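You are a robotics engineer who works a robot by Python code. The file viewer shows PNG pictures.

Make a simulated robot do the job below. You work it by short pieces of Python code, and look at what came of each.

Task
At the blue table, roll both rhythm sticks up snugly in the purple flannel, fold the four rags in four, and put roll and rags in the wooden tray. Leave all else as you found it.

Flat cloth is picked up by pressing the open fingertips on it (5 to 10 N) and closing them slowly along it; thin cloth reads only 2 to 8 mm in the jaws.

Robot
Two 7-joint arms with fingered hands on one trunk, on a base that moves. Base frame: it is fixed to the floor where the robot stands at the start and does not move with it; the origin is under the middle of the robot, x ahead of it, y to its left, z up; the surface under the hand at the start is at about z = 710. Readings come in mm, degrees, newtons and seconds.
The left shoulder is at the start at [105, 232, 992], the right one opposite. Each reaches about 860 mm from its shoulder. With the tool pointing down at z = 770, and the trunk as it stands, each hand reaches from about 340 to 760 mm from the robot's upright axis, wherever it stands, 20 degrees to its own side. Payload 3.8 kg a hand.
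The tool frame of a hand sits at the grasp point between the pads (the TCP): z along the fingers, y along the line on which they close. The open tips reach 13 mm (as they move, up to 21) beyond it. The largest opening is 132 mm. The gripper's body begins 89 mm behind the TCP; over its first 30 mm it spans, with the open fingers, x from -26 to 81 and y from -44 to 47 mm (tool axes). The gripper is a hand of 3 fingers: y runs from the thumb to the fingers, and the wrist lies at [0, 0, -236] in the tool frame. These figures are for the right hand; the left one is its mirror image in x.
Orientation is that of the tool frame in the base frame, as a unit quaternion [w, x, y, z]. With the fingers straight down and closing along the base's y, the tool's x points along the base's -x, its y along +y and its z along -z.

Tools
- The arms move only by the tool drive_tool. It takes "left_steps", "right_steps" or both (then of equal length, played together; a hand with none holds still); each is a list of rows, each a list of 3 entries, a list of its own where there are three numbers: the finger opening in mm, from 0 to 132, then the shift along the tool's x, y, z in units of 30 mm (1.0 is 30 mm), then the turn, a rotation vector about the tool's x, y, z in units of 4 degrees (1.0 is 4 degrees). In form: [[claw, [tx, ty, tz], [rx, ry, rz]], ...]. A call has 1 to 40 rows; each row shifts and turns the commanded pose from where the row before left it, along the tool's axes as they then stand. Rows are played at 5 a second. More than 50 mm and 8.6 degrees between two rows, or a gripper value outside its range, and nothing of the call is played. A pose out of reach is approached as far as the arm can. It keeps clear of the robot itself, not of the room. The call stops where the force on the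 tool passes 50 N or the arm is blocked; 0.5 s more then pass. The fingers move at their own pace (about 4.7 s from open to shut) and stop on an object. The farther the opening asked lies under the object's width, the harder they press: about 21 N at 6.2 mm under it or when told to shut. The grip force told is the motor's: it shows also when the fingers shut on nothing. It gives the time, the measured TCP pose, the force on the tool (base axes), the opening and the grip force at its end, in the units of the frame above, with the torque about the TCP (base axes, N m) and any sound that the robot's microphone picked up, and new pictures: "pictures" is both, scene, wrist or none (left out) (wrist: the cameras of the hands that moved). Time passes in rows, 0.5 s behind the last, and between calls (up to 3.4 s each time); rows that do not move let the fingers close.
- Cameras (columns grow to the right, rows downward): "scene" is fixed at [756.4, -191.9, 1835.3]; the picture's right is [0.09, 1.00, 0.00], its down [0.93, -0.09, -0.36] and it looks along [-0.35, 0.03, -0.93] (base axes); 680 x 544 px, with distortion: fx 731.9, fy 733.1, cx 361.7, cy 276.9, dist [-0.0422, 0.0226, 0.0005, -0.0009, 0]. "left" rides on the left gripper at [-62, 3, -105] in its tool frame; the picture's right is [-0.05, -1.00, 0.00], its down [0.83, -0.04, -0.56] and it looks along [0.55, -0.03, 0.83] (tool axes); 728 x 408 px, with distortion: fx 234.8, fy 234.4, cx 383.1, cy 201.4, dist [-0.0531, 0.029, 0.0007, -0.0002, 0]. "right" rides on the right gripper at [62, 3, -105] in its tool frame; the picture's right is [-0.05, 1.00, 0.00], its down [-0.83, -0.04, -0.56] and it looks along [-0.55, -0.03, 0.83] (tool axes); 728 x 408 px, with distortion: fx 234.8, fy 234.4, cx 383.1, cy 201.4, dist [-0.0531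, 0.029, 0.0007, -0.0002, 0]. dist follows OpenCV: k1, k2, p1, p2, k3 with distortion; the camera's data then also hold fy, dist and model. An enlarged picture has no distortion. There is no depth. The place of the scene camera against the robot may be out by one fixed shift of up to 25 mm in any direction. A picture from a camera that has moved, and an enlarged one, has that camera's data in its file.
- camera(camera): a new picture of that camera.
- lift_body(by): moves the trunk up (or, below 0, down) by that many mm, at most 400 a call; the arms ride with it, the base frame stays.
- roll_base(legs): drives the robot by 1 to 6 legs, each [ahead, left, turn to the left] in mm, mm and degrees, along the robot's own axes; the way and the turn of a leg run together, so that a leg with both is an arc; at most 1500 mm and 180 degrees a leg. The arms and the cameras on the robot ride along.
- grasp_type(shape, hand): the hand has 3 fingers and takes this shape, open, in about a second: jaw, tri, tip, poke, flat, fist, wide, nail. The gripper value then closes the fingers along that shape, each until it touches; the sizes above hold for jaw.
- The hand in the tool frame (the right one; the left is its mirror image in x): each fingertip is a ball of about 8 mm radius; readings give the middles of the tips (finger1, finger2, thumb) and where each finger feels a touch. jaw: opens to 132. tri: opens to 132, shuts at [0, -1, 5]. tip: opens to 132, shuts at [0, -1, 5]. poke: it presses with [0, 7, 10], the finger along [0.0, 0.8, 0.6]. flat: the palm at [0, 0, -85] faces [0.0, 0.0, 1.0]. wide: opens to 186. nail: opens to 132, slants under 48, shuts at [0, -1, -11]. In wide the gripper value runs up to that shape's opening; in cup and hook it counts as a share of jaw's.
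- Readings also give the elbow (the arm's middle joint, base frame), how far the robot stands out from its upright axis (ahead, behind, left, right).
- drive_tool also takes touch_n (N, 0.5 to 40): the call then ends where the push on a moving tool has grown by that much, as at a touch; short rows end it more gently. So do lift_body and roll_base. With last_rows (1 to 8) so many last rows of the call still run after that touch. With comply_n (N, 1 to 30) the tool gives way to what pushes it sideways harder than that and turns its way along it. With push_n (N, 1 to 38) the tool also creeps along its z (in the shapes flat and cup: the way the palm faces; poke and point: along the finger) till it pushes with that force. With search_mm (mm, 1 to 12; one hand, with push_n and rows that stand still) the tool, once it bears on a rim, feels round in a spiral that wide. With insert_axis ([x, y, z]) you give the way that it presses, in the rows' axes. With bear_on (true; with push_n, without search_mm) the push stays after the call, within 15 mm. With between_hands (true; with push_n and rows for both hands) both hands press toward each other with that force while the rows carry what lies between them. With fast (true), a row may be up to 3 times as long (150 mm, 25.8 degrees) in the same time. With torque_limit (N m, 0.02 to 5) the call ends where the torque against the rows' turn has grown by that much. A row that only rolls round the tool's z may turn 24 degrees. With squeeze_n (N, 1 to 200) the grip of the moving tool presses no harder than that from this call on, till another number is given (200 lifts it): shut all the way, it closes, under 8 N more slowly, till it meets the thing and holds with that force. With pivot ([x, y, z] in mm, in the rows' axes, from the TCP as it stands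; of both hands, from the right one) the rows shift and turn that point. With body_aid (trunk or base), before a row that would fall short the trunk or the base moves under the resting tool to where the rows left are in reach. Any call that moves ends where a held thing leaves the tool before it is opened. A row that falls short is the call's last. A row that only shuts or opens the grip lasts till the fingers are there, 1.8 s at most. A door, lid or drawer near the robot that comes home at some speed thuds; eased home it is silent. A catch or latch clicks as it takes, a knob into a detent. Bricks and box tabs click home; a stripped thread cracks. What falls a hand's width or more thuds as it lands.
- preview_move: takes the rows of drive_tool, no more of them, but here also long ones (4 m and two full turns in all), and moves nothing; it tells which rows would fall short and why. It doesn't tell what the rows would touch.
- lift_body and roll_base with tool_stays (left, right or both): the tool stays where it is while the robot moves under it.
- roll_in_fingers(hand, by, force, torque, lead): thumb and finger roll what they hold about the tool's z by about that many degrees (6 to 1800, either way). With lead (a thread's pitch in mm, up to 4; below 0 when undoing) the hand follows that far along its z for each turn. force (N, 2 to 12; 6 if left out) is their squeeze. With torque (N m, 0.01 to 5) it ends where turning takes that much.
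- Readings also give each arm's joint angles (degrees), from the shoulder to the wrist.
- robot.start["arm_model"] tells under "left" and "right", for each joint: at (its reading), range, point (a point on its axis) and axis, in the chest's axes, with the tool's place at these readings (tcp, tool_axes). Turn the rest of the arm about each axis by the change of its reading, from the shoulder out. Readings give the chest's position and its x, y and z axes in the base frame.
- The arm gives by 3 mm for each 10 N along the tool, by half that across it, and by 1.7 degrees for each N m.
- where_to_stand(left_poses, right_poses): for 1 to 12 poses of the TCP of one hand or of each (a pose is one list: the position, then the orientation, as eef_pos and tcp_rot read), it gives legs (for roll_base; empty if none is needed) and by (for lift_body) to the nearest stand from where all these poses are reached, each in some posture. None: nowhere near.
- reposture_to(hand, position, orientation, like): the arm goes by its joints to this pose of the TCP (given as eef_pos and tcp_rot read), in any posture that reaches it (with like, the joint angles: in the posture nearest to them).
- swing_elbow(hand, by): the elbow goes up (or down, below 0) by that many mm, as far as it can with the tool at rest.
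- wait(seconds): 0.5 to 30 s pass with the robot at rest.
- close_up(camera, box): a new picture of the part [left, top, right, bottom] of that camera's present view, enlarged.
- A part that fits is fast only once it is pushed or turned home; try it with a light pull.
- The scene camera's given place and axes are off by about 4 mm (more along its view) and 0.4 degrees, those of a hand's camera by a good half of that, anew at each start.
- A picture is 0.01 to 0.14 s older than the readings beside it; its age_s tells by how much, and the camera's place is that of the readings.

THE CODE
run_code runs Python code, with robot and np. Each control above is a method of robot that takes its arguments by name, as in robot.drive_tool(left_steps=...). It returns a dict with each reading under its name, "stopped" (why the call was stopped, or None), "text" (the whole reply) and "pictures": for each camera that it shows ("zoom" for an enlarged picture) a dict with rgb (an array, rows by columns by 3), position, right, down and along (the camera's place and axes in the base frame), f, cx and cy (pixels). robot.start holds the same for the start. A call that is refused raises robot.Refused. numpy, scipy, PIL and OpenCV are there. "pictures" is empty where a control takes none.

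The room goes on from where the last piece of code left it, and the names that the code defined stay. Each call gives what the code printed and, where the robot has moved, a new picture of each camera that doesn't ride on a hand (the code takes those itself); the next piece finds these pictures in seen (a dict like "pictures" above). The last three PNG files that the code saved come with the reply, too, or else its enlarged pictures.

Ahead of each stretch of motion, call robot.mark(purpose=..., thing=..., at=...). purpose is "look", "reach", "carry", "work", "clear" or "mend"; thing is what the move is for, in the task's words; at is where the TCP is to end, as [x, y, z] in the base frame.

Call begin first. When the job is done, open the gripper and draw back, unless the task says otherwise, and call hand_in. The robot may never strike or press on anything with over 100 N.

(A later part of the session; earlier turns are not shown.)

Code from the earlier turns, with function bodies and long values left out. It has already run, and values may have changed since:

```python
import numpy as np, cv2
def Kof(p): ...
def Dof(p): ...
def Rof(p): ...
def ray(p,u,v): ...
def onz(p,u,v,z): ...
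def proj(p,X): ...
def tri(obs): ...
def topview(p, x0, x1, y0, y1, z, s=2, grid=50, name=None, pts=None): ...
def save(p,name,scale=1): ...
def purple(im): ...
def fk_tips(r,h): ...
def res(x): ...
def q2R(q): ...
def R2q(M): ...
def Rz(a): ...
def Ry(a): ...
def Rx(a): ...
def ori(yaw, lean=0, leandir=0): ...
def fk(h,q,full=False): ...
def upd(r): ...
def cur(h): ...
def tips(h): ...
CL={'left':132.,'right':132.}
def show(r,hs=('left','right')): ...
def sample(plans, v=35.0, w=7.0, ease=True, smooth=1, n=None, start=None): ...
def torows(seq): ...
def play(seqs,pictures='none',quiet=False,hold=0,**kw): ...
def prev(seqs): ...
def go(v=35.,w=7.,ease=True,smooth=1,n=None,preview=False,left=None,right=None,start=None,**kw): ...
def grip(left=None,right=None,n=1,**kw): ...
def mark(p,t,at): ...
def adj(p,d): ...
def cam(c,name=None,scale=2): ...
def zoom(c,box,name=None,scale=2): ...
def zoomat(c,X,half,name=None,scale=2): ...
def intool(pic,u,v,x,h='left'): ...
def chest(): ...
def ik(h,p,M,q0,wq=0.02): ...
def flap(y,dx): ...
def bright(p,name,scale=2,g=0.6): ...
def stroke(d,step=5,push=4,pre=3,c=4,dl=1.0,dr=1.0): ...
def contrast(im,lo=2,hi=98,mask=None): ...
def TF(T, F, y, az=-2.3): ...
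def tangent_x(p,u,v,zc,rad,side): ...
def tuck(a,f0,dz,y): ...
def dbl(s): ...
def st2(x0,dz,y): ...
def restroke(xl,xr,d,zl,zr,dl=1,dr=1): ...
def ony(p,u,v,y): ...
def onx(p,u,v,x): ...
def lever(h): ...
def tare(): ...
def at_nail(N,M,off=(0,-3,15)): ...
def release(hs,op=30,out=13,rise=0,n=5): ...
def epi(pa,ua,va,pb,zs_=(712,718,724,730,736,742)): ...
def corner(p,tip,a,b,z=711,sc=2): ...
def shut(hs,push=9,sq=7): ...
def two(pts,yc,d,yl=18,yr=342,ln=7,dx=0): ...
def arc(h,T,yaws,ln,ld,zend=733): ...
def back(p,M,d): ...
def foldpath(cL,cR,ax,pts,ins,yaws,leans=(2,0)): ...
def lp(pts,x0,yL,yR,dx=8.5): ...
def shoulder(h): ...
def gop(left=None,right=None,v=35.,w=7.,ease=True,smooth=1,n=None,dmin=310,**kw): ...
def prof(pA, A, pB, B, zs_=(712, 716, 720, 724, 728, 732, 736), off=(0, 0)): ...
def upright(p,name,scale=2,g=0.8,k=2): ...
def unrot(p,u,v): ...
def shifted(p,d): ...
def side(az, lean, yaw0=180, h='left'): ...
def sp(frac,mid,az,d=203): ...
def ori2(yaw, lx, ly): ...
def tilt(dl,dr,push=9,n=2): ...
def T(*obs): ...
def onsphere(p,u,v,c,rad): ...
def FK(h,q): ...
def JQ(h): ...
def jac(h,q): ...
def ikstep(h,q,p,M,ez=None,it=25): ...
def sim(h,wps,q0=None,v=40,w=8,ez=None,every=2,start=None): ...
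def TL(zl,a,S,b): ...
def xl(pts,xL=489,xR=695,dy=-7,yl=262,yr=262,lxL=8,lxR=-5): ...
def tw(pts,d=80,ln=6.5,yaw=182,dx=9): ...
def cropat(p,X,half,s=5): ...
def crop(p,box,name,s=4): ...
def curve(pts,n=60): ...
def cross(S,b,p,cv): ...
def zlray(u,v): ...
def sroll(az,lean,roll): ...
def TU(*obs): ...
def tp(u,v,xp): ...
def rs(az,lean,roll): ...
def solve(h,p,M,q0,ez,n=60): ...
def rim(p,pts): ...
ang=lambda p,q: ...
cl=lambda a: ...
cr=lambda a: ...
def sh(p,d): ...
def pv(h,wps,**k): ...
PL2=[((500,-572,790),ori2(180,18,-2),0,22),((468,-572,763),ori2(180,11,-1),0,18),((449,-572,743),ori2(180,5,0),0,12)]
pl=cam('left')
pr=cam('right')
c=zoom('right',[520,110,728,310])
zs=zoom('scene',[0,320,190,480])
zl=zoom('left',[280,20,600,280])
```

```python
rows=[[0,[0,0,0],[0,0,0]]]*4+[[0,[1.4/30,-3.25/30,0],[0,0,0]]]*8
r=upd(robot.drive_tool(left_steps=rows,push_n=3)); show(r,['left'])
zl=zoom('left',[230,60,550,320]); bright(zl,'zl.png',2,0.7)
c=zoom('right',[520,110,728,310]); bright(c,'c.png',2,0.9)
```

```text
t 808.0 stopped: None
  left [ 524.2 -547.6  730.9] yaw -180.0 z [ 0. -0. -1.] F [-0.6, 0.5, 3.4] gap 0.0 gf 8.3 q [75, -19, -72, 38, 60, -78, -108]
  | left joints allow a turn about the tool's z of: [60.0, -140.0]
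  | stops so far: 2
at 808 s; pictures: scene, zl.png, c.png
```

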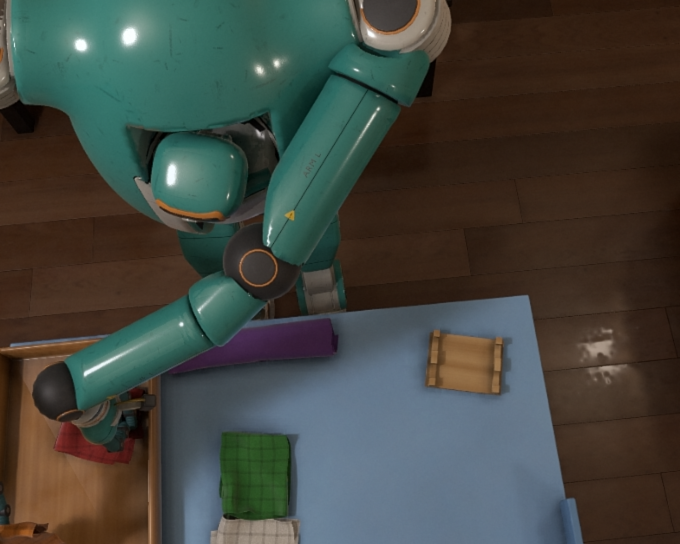

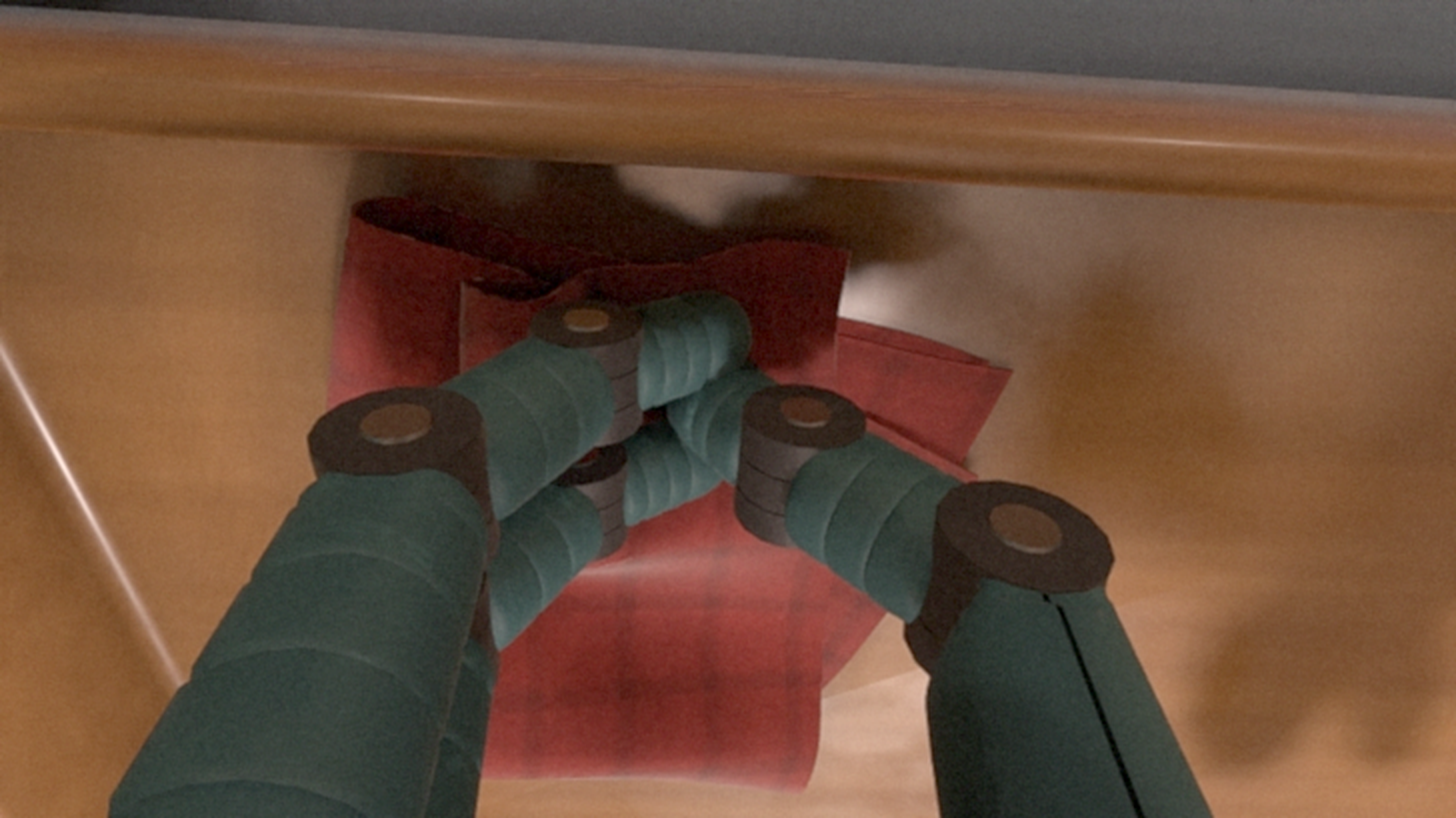

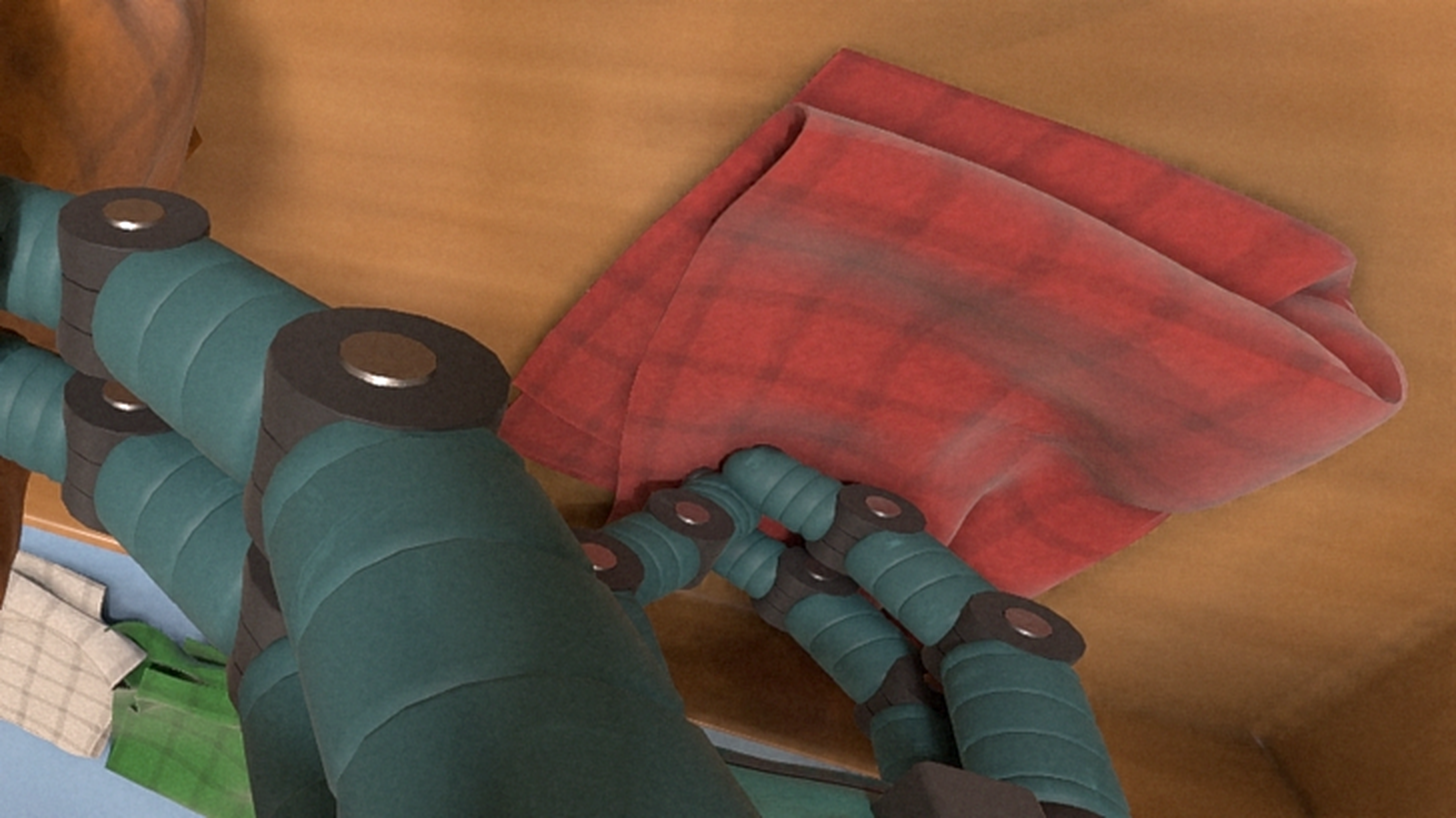

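```python
for (u,v,z) in [(352,210,730),(330,400,728),(462,285,735),(460,360,735),(590,270,725),(848,252,722),(822,690,725),(808,790,728),(1012,370,719),(968,465,720)]: print((u,v),onz(zl,u/2,v/2,z).round())
for (u,v,z) in [(840,50,720),(1355,255,722),(1405,385,735),(1040,595,730),(1170,512,725),(1030,440,735),(950,540,738)]: print('R',(u,v),onz(c,u/2,v/2,z).round())
```

```text
(352, 210) [ 472. -518.  730.]
(330, 400) [ 460. -551.  728.]
(462, 285) [ 488. -526.  735.]
(460, 360) [ 486. -539.  735.]
(590, 270) [ 505. -527.  725.]
(848, 252) [ 546. -523.  722.]
(822, 690) [ 557. -628.  725.]
(808, 790) [ 558. -666.  728.]
(1012, 370) [ 580. -544.  719.]
(968, 465) [ 577. -565.  720.]
R (840, 50) [ 551. -667.  720.]
R (1355, 255) [ 462. -636.  722.]
R (1405, 385) [ 450. -618.  735.]
R (1040, 595) [ 466. -546.  730.]
R (1170, 512) [ 455. -573.  725.]
R (1030, 440) [ 491. -592.  735.]
R (950, 540) [ 492. -563.  738.]
at 808 s; pictures: none, as the robot has not moved
```

```python
mark('mend','red rag, spread the pleat',[513,-547,732])
r=gop(left=[((520,-547,752),ori2(178,0,0),20,12),((499,-546,754),ori2(176,0,0),32,10)])
r=gop(left=[((498,-546,733),ori2(176,-1,0),32,10)])
tare()
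r=grip(32,None,n=4,push_n=5); print(lever('left'))
zl=zoom('left',[230,60,550,320]); bright(zl,'zl.png',2,0.7)
```

```text
t 809.5 stopped: None
  left [ 499.7 -545.7  753.7] yaw 176.2 z [ 0.  0. -1.] F [0.6, -0.1, 0.2] gap 31.8 gf 0.1 q [74, -15, -73, 52, 59, -83, -103]
  | left joints allow a turn about the tool's z of: [70.0, -150.0]
  | stops so far: 2
t 810.7 stopped: None
  left [ 497.8 -546.5  733.8] yaw 175.8 z [-0.02  0.   -1.  ] F [0.2, -0.1, 2.5] gap 32.0 gf 0.0 q [73, -17, -73, 47, 59, -80, -107]
  | left joints allow a turn about the tool's z of: [60.0, -130.0]
  | stops so far: 2
t 811.8 stopped: None
  left [ 497.5 -546.5  733.5] yaw 175.8 z [-0.02  0.   -1.  ] F [0.5, -0.1, 4.9] gap 31.7 gf 0.1 q [73, -17, -73, 47, 59, -80, -107]
  | left_mean force: [0.41, -0.03, 4.36]
  | right_mean force: [-0.13, -0.22, 0.36]
  | left joints allow a turn about the tool's z of: [60.0, -130.0]
  | stops so far: 2
Fz 4.9 lever y 9 x -12
at 812 s; pictures: scene, zl.png
```

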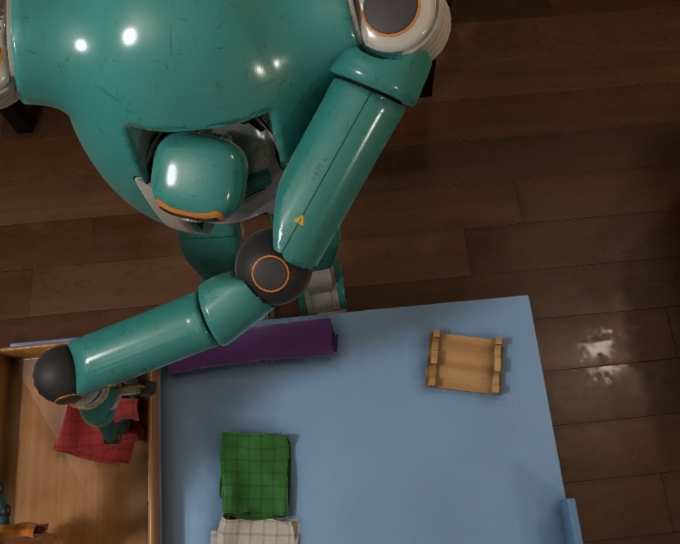

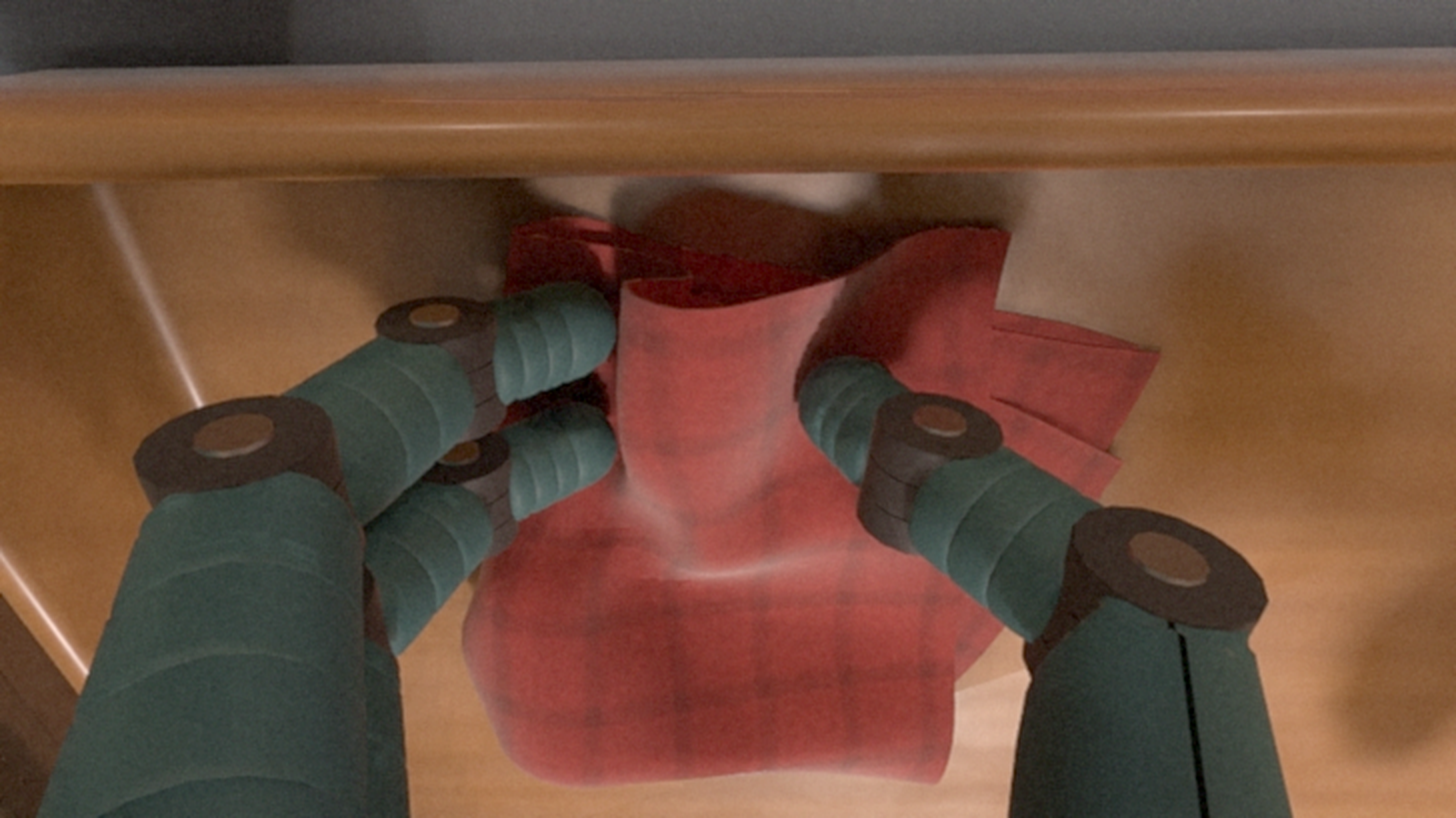

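```python
rows=[[32+5*(i+1),[0,0,0],[0,0,0]] for i in range(6)]+[[62,[0,0,0],[0,0,0]]]
r=upd(robot.drive_tool(left_steps=rows,push_n=5)); CL['left']=62; show(r,['left']); print(lever('left'))
zl=zoom('left',[230,60,550,320]); bright(zl,'zl.png',2,0.7)
c=zoom('right',[520,110,728,310]); bright(c,'c.png',2,0.9)
```

```text
t 814.0 stopped: None
  left [ 497.2 -546.9  732.9] yaw 175.8 z [-0.02  0.   -1.  ] F [-0.7, -0.1, 3.9] gap 52.2 gf 3.1 q [73, -17, -73, 46, 59, -80, -107]
  | left_mean force: [1.14, -0.34, 4.27]
  | right_mean force: [-0.13, -0.2, 0.38]
  | left joints allow a turn about the tool's z of: [60.0, -130.0]
  | stops so far: 2
Fz 3.9 lever y 24 x -9
at 814 s; pictures: scene, zl.png, c.png
```

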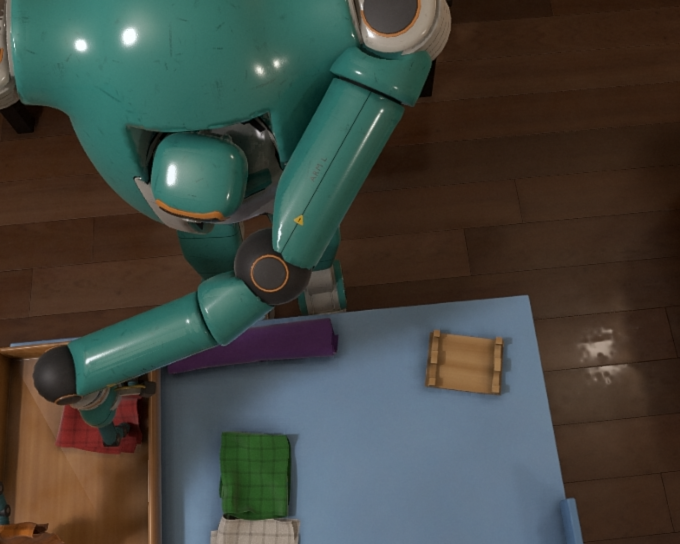

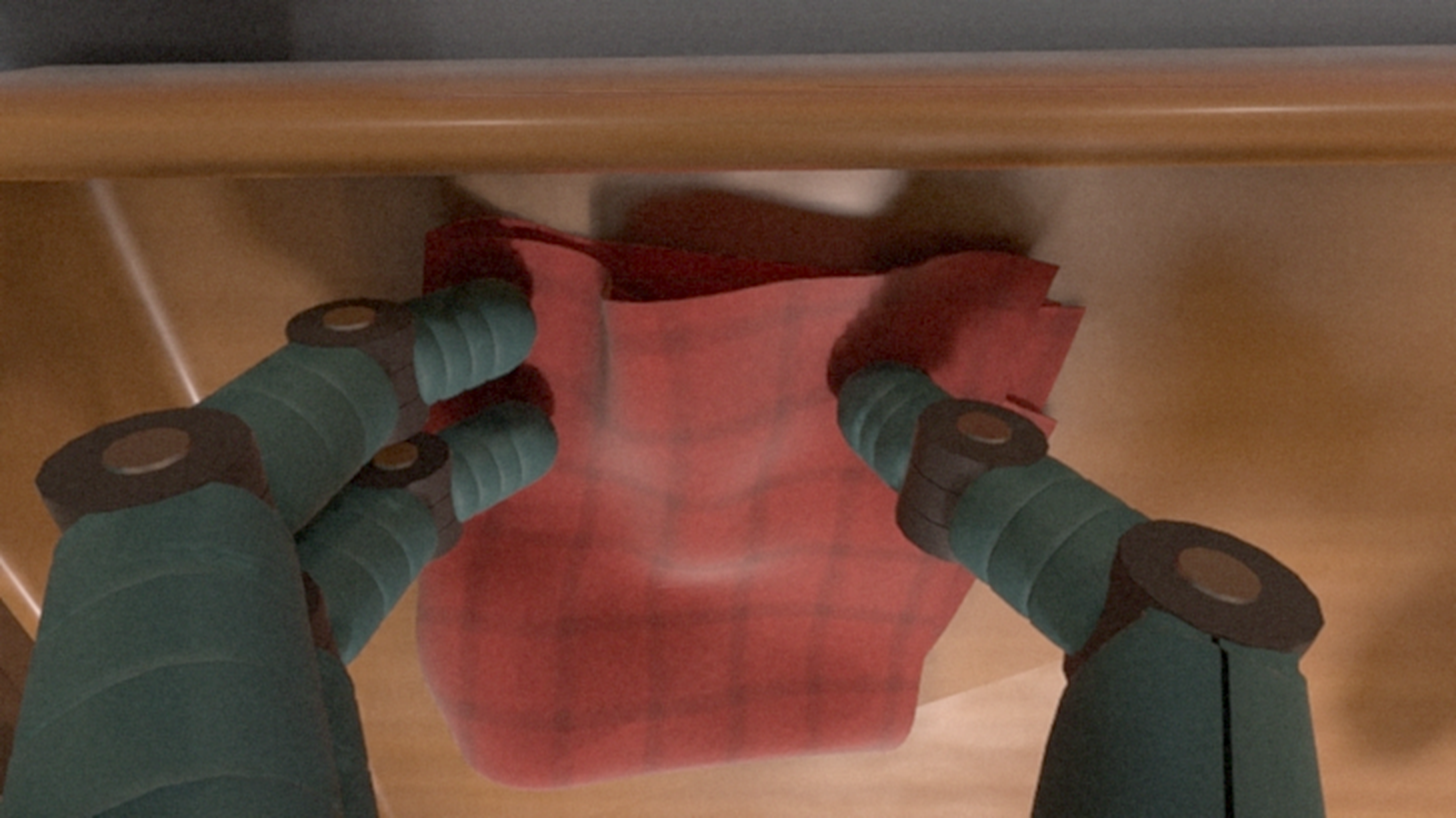

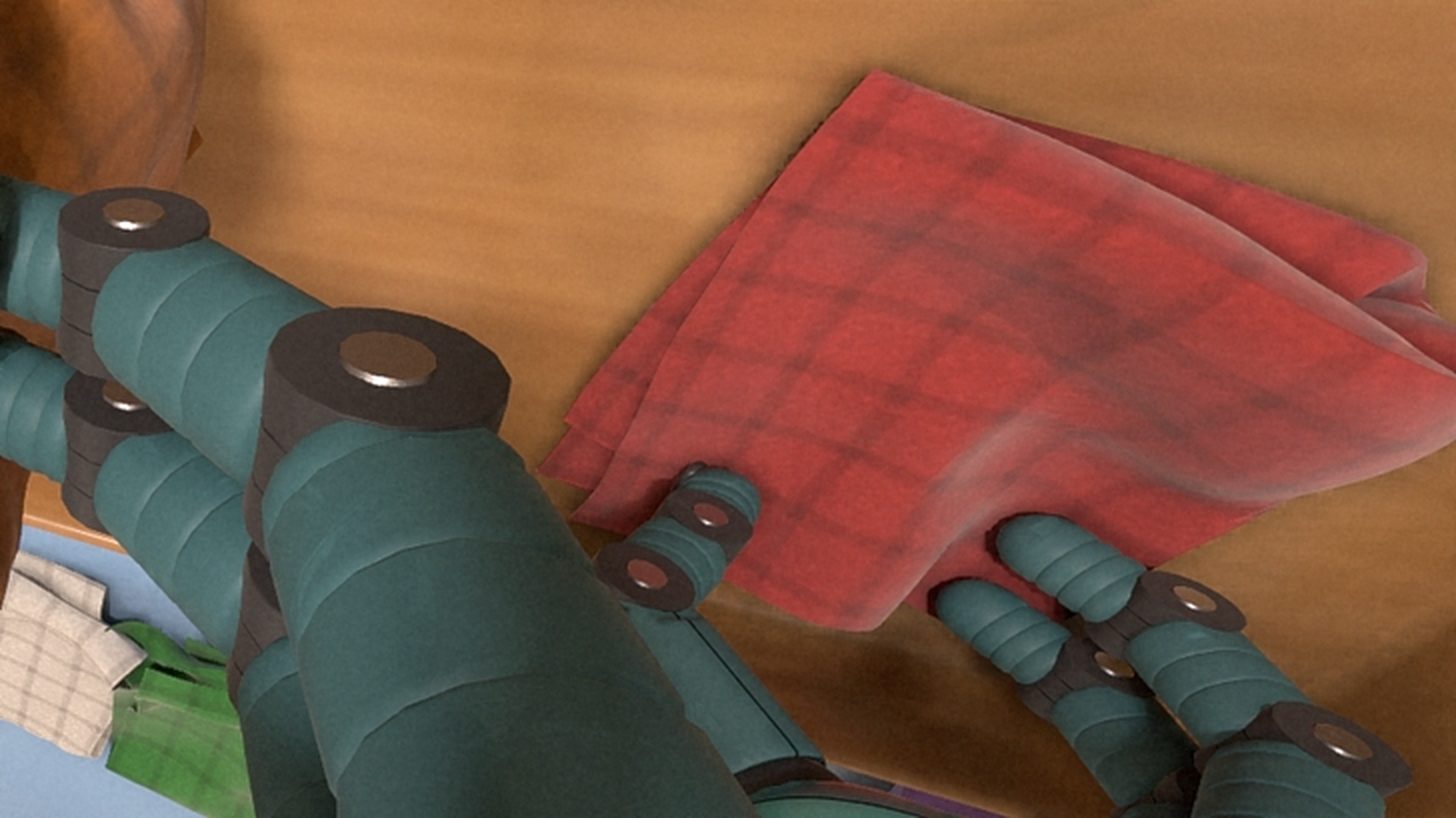

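```python
mark('carry','red rag, into the corner of the tray',[467,-540,733])
p,M=cur('left'); d=M.T@np.array([-30,7,0.])/10
rows=[[54,[d[0]/30,d[1]/30,0],[0,0,-0.5/4]]]*10
r=upd(robot.drive_tool(left_steps=rows,push_n=3.5)); CL['left']=54; show(r,['left'])
mark('clear','red rag',[540,-400,830])
r=gop(left=[((470,-538,770),ori2(181,0,0),50,20),((500,-480,825),ori2(181,0,0),40,35),((556,-350,830),ori2(178,3,0),34,40)])
ps=cam('scene')
zs=zoom('scene',[0,320,190,480]); bright(zs,'zs.png',2,0.6)
topview(ps,360,740,-700,-440,755,3,20,'t1.png')
pl=cam('left'); bright(pl,'l.png',2,0.7)
```

```text
t 816.9 stopped: None
  left [ 468.1 -540.   732.7] yaw -179.4 z [-0.02 -0.   -1.  ] F [1.6, -0.5, 2.9] gap 55.0 gf 0.0 q [70, -14, -75, 57, 57, -83, -95]
  | left joints allow a turn about the tool's z of: [80.0, -110.0]
  | stops so far: 2
t 819.1 stopped: None
  left [ 555.4 -349.4  829.1] yaw 178.2 z [ 0.05 -0.   -1.  ] F [0.5, -0.3, 0.0] gap 33.4 gf 0.0 q [69, 23, -66, 98, 62, -95, -99]
  | left joints allow a turn about the tool's z of: [80.0, -290.0]
  | stops so far: 2
at 819 s; pictures: scene, zs.png, t1.png, l.png
```

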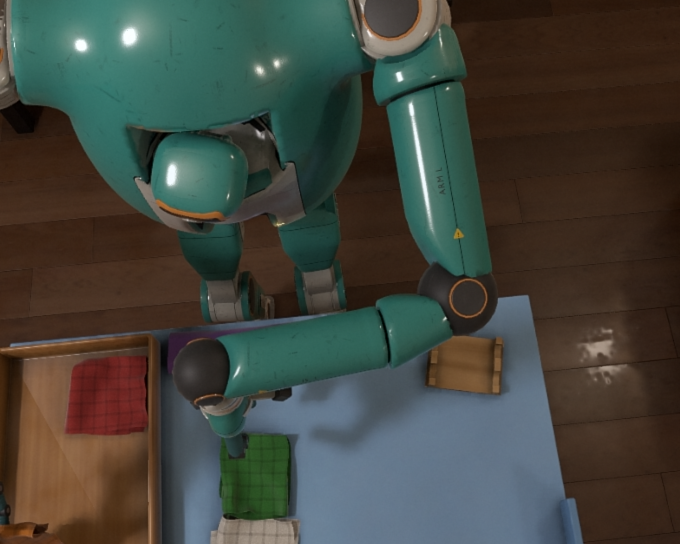

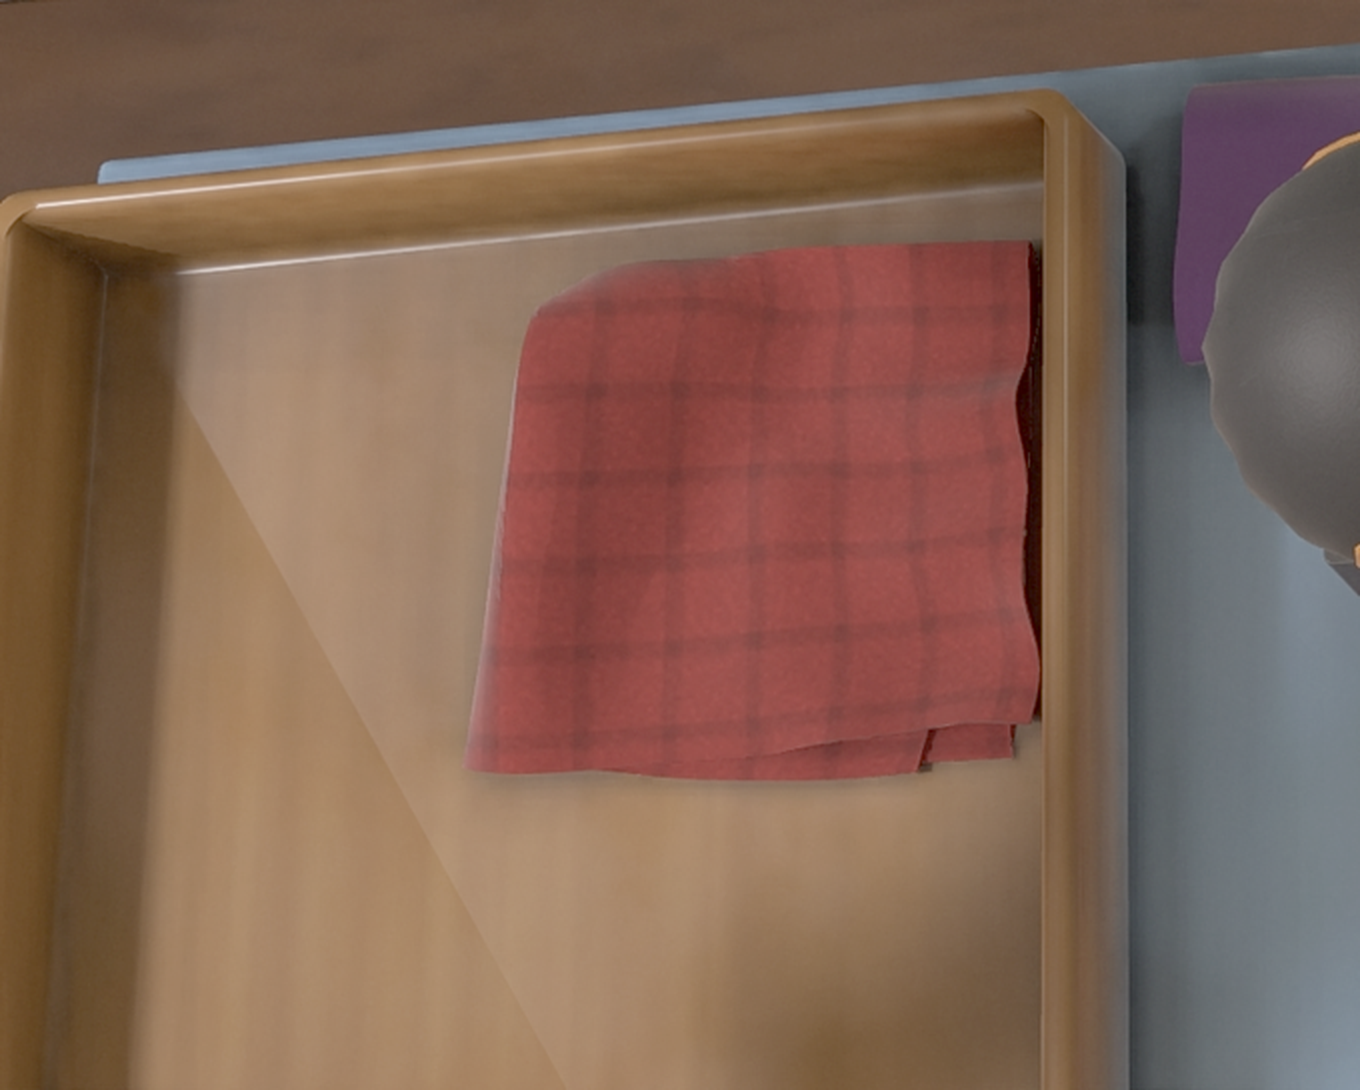

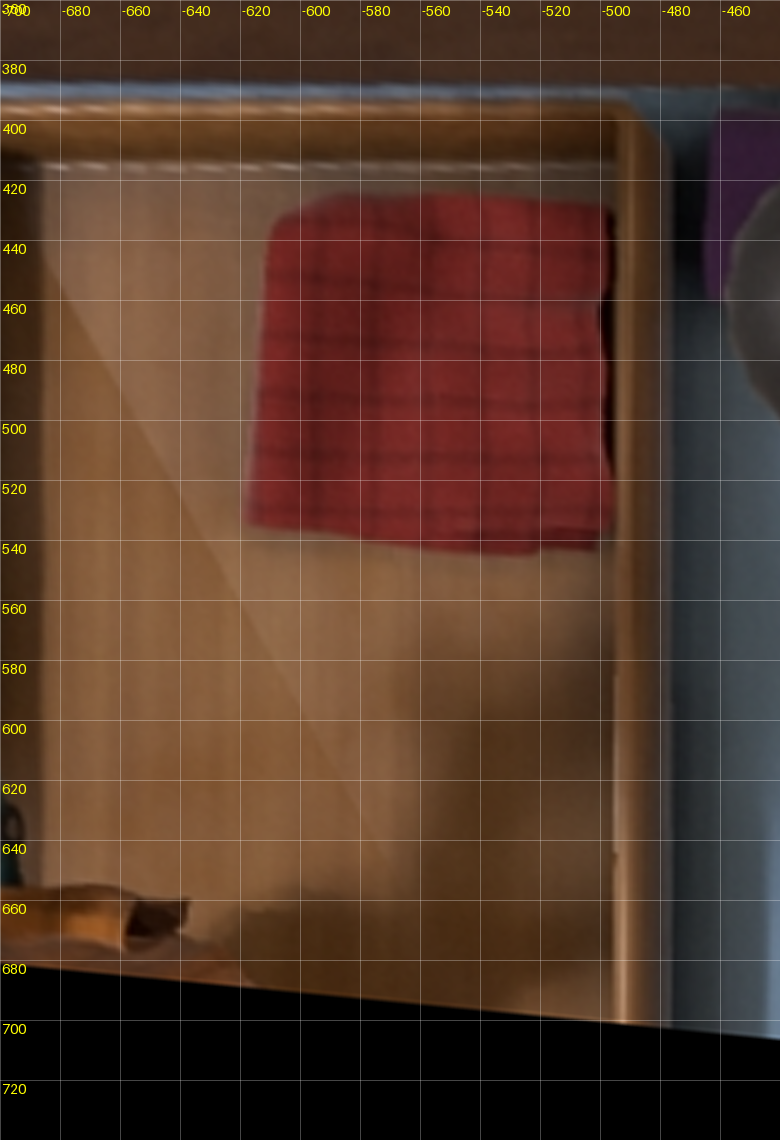

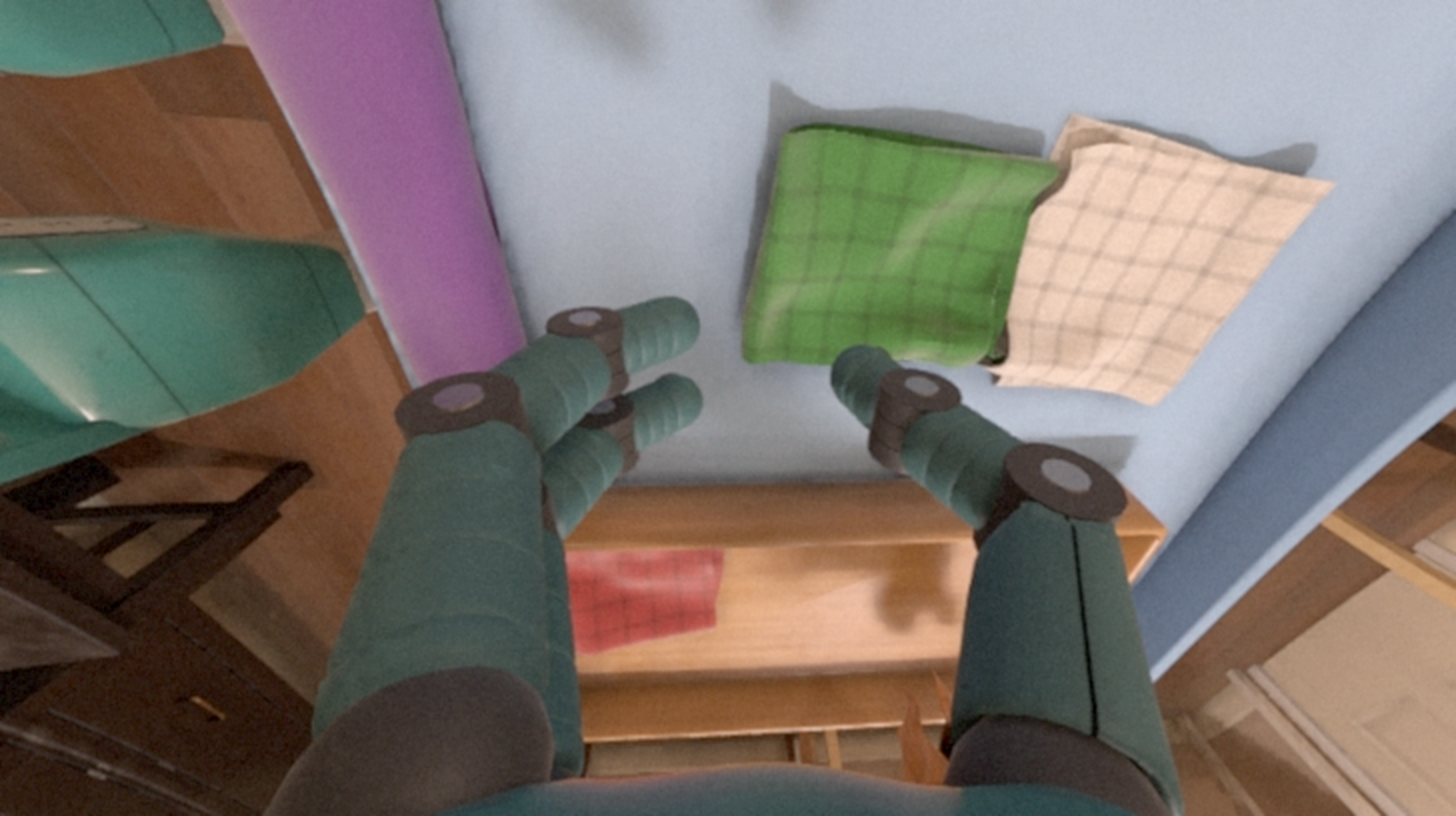

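```python
mark('carry','orange rag, into the wooden tray',[450,-672,745])
PR=[((690,-672,838),ori2(180,27,2),0,20),((660,-672,824),ori2(180,27,2),0,16),((620,-672,805),ori2(180,25,2),0,20),((585,-672,790),ori2(180,22,2),0,20)]
PR2=[((500,-672,790),ori2(180,15,2),0,22),((468,-672,765),ori2(180,9,1),0,18),((450,-672,745),ori2(180,4,0),0,12)]
sim('right',PR+PR2,every=3)
r=gop(right=PR)
pr=cam('right'); bright(pr,'r.png',2,0.8)
zl=zoom('left',[330,260,500,380]); bright(zl,'zl.png',2,0.8)
zs=zoom('scene',[0,380,170,544]); bright(zs,'zs.png',2,0.6)
```

```text
0 [  71   82  -79  108 -111   50   53] elbow [ 354. -851. 1204.] margin 35 j 4
3 [  67   78  -81  105 -120   46   58] elbow [ 364. -845. 1179.] margin 38 j 4
6 [  62   80  -82  112 -128   45   64] elbow [ 346. -855. 1174.] margin 32 j 4
9 [  58   83  -83  118 -131   46   68] elbow [ 327. -865. 1174.] margin 25 j 4
12 [  56   88  -85  127 -131   48   70] elbow [ 304. -875. 1187.] margin 17 j 4
15 [  54   87  -87  129 -128   50   69] elbow [ 302. -876. 1181.] margin 15 j 4
18 [  54   84  -89  126 -125   53   67] elbow [ 311. -871. 1167.] margin 17 j 4
t 821.4 stopped: None
  right [ 585.5 -671.9  790. ] yaw 179.4 z [ 0.38  0.03 -0.92] F [-0.3, -0.3, 0.2] gap 0.0 gf 12.4 q [57, 82, -82, 118, -132, 46, 69]
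  | right joints allow a turn about the tool's z of: [170.0, -280.0]
  | stops so far: 2
at 822 s; pictures: scene, r.png, zl.png, zs.png
```

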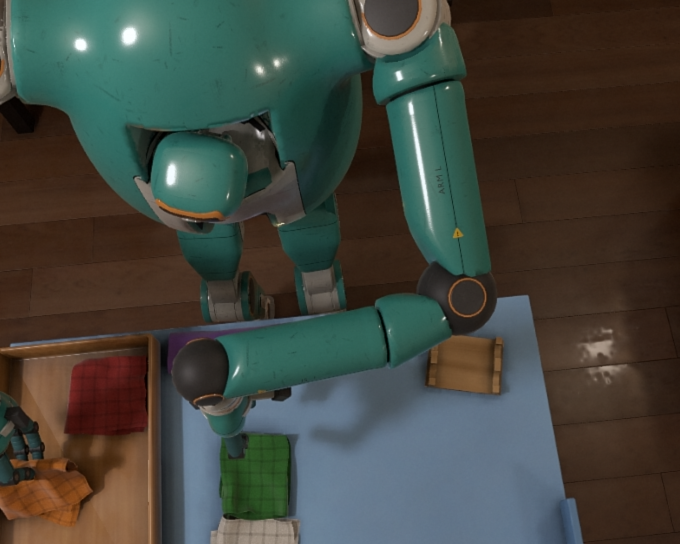

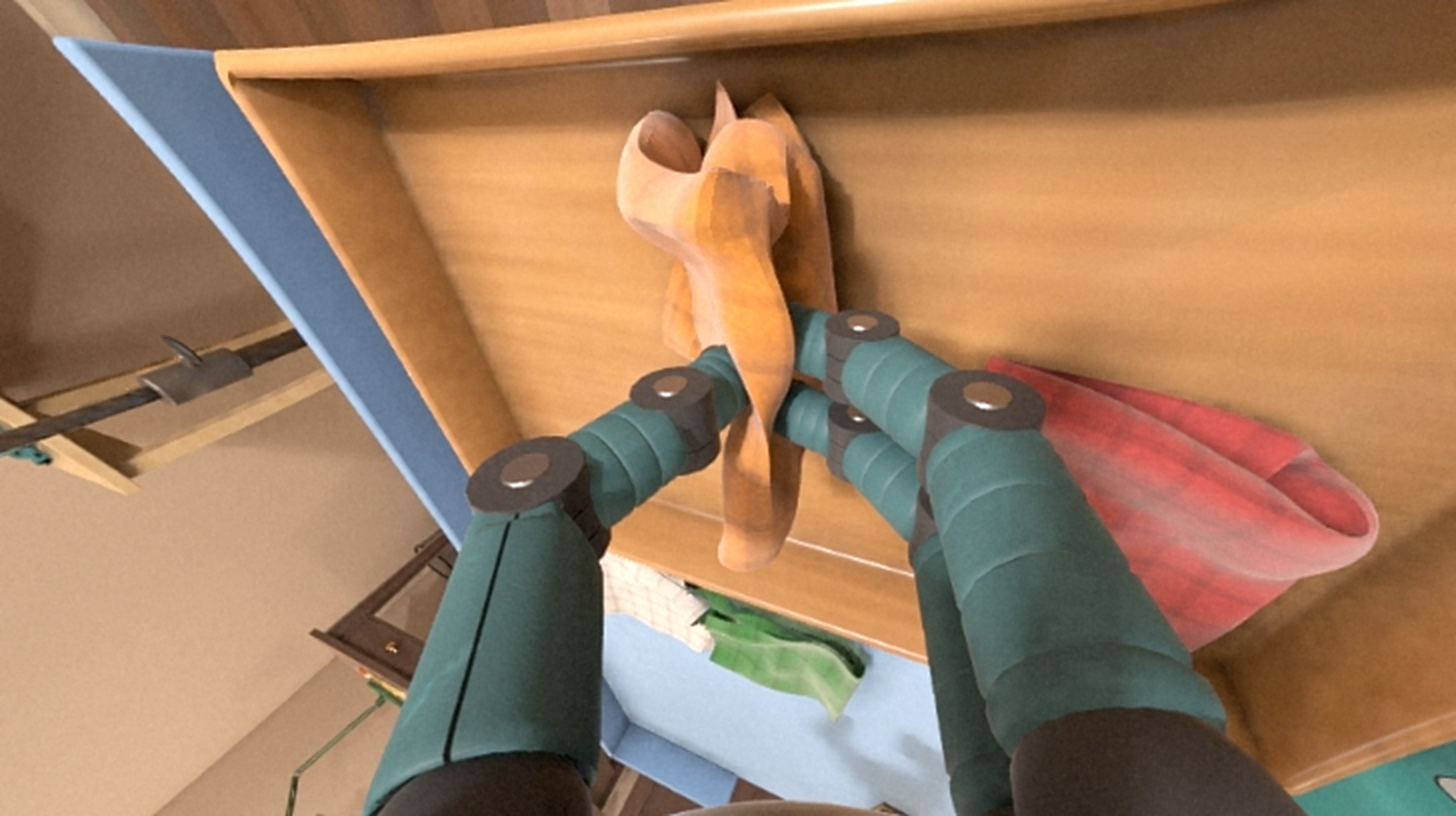

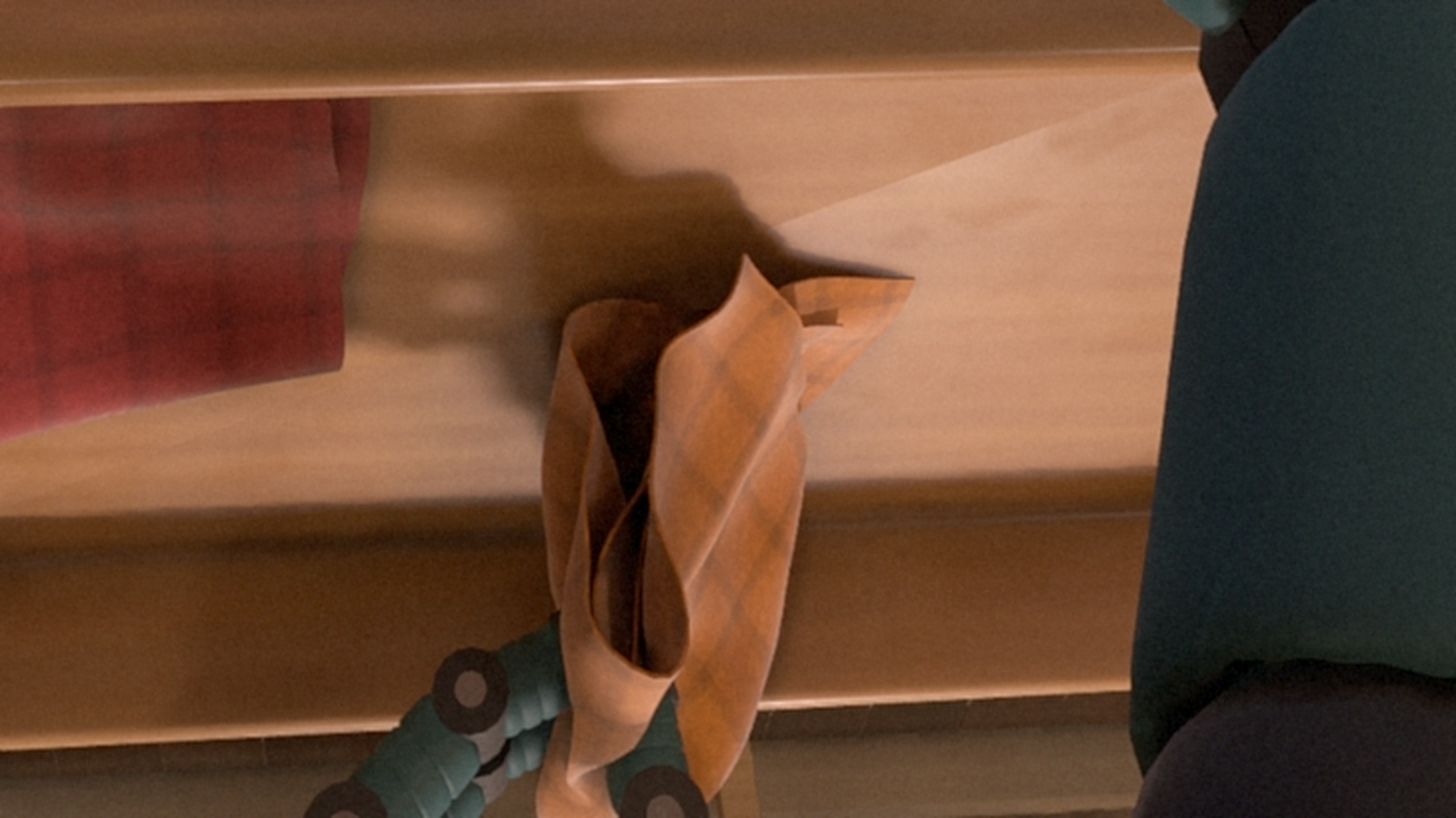

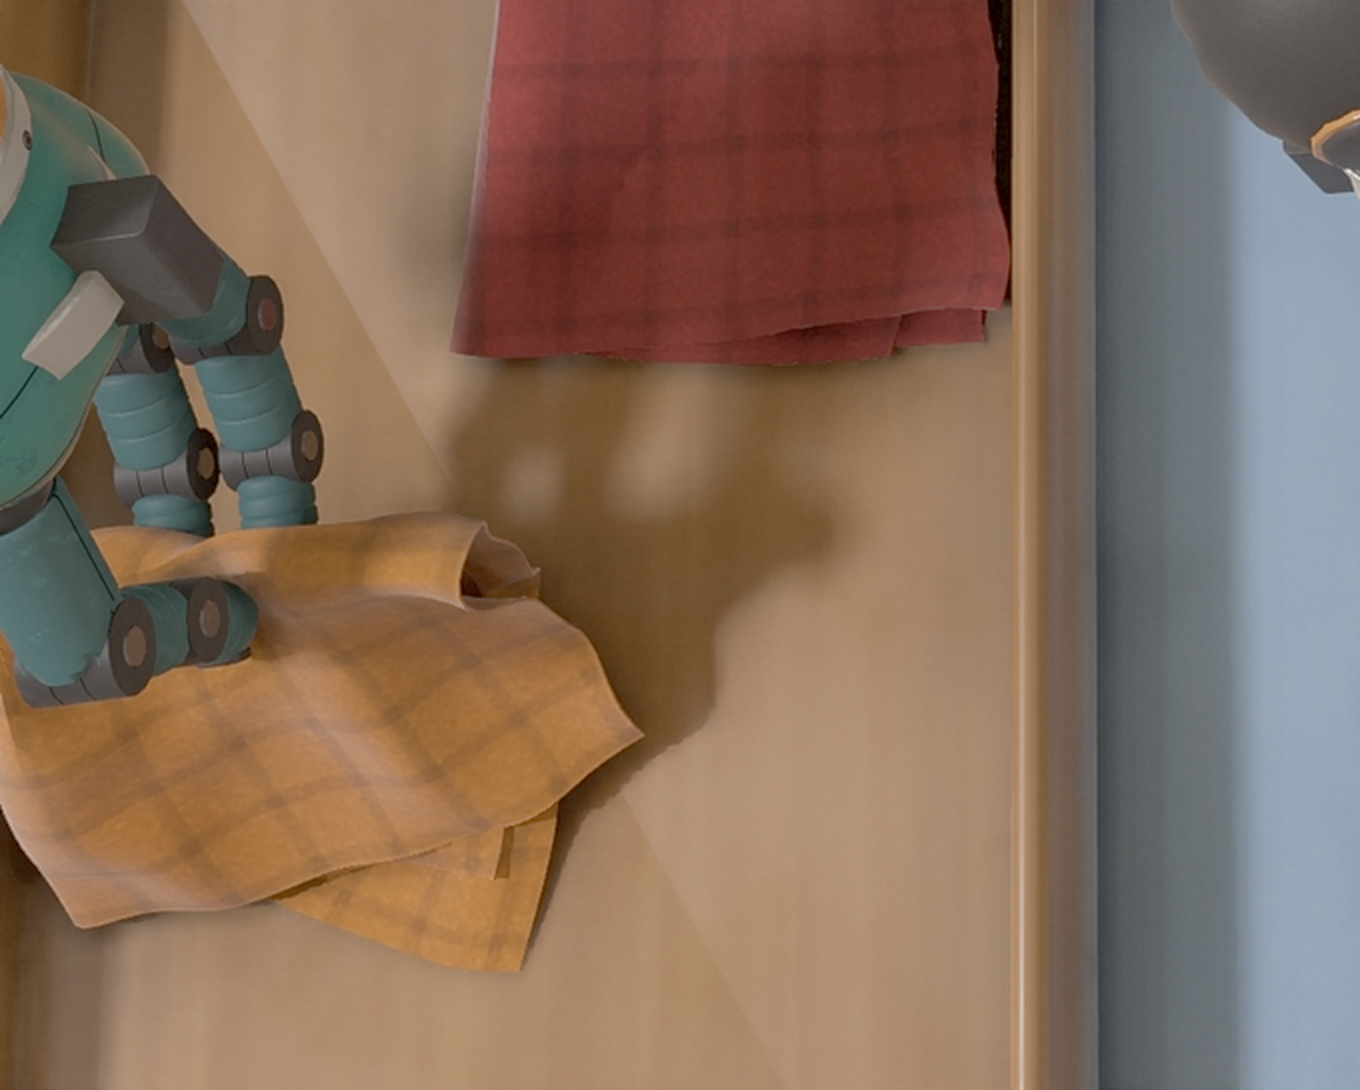

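```python
PR=[((545,-672,786),ori2(180,22,2),0,20),((505,-672,778),ori2(180,20,2),0,20)]
r=gop(right=PR)
pr=cam('right'); bright(pr,'r.png',2,0.8)
zl=zoom('left',[280,260,430,380]); bright(zl,'zl.png',2,0.8)
zs=zoom('scene',[0,330,170,500]); bright(zs,'zs.png',2,0.6)
```

```text
t 823.2 stopped: None
  right [ 504.6 -672.1  778.5] yaw 179.5 z [ 0.34  0.04 -0.94] F [-0.1, -0.2, 0.1] gap 0.0 gf 11.9 q [51, 88, -84, 130, -142, 47, 77]
  | right joints allow a turn about the tool's z of: [180.0, -280.0]
  | stops so far: 2
at 823 s; pictures: scene, r.png, zl.png, zs.png
```

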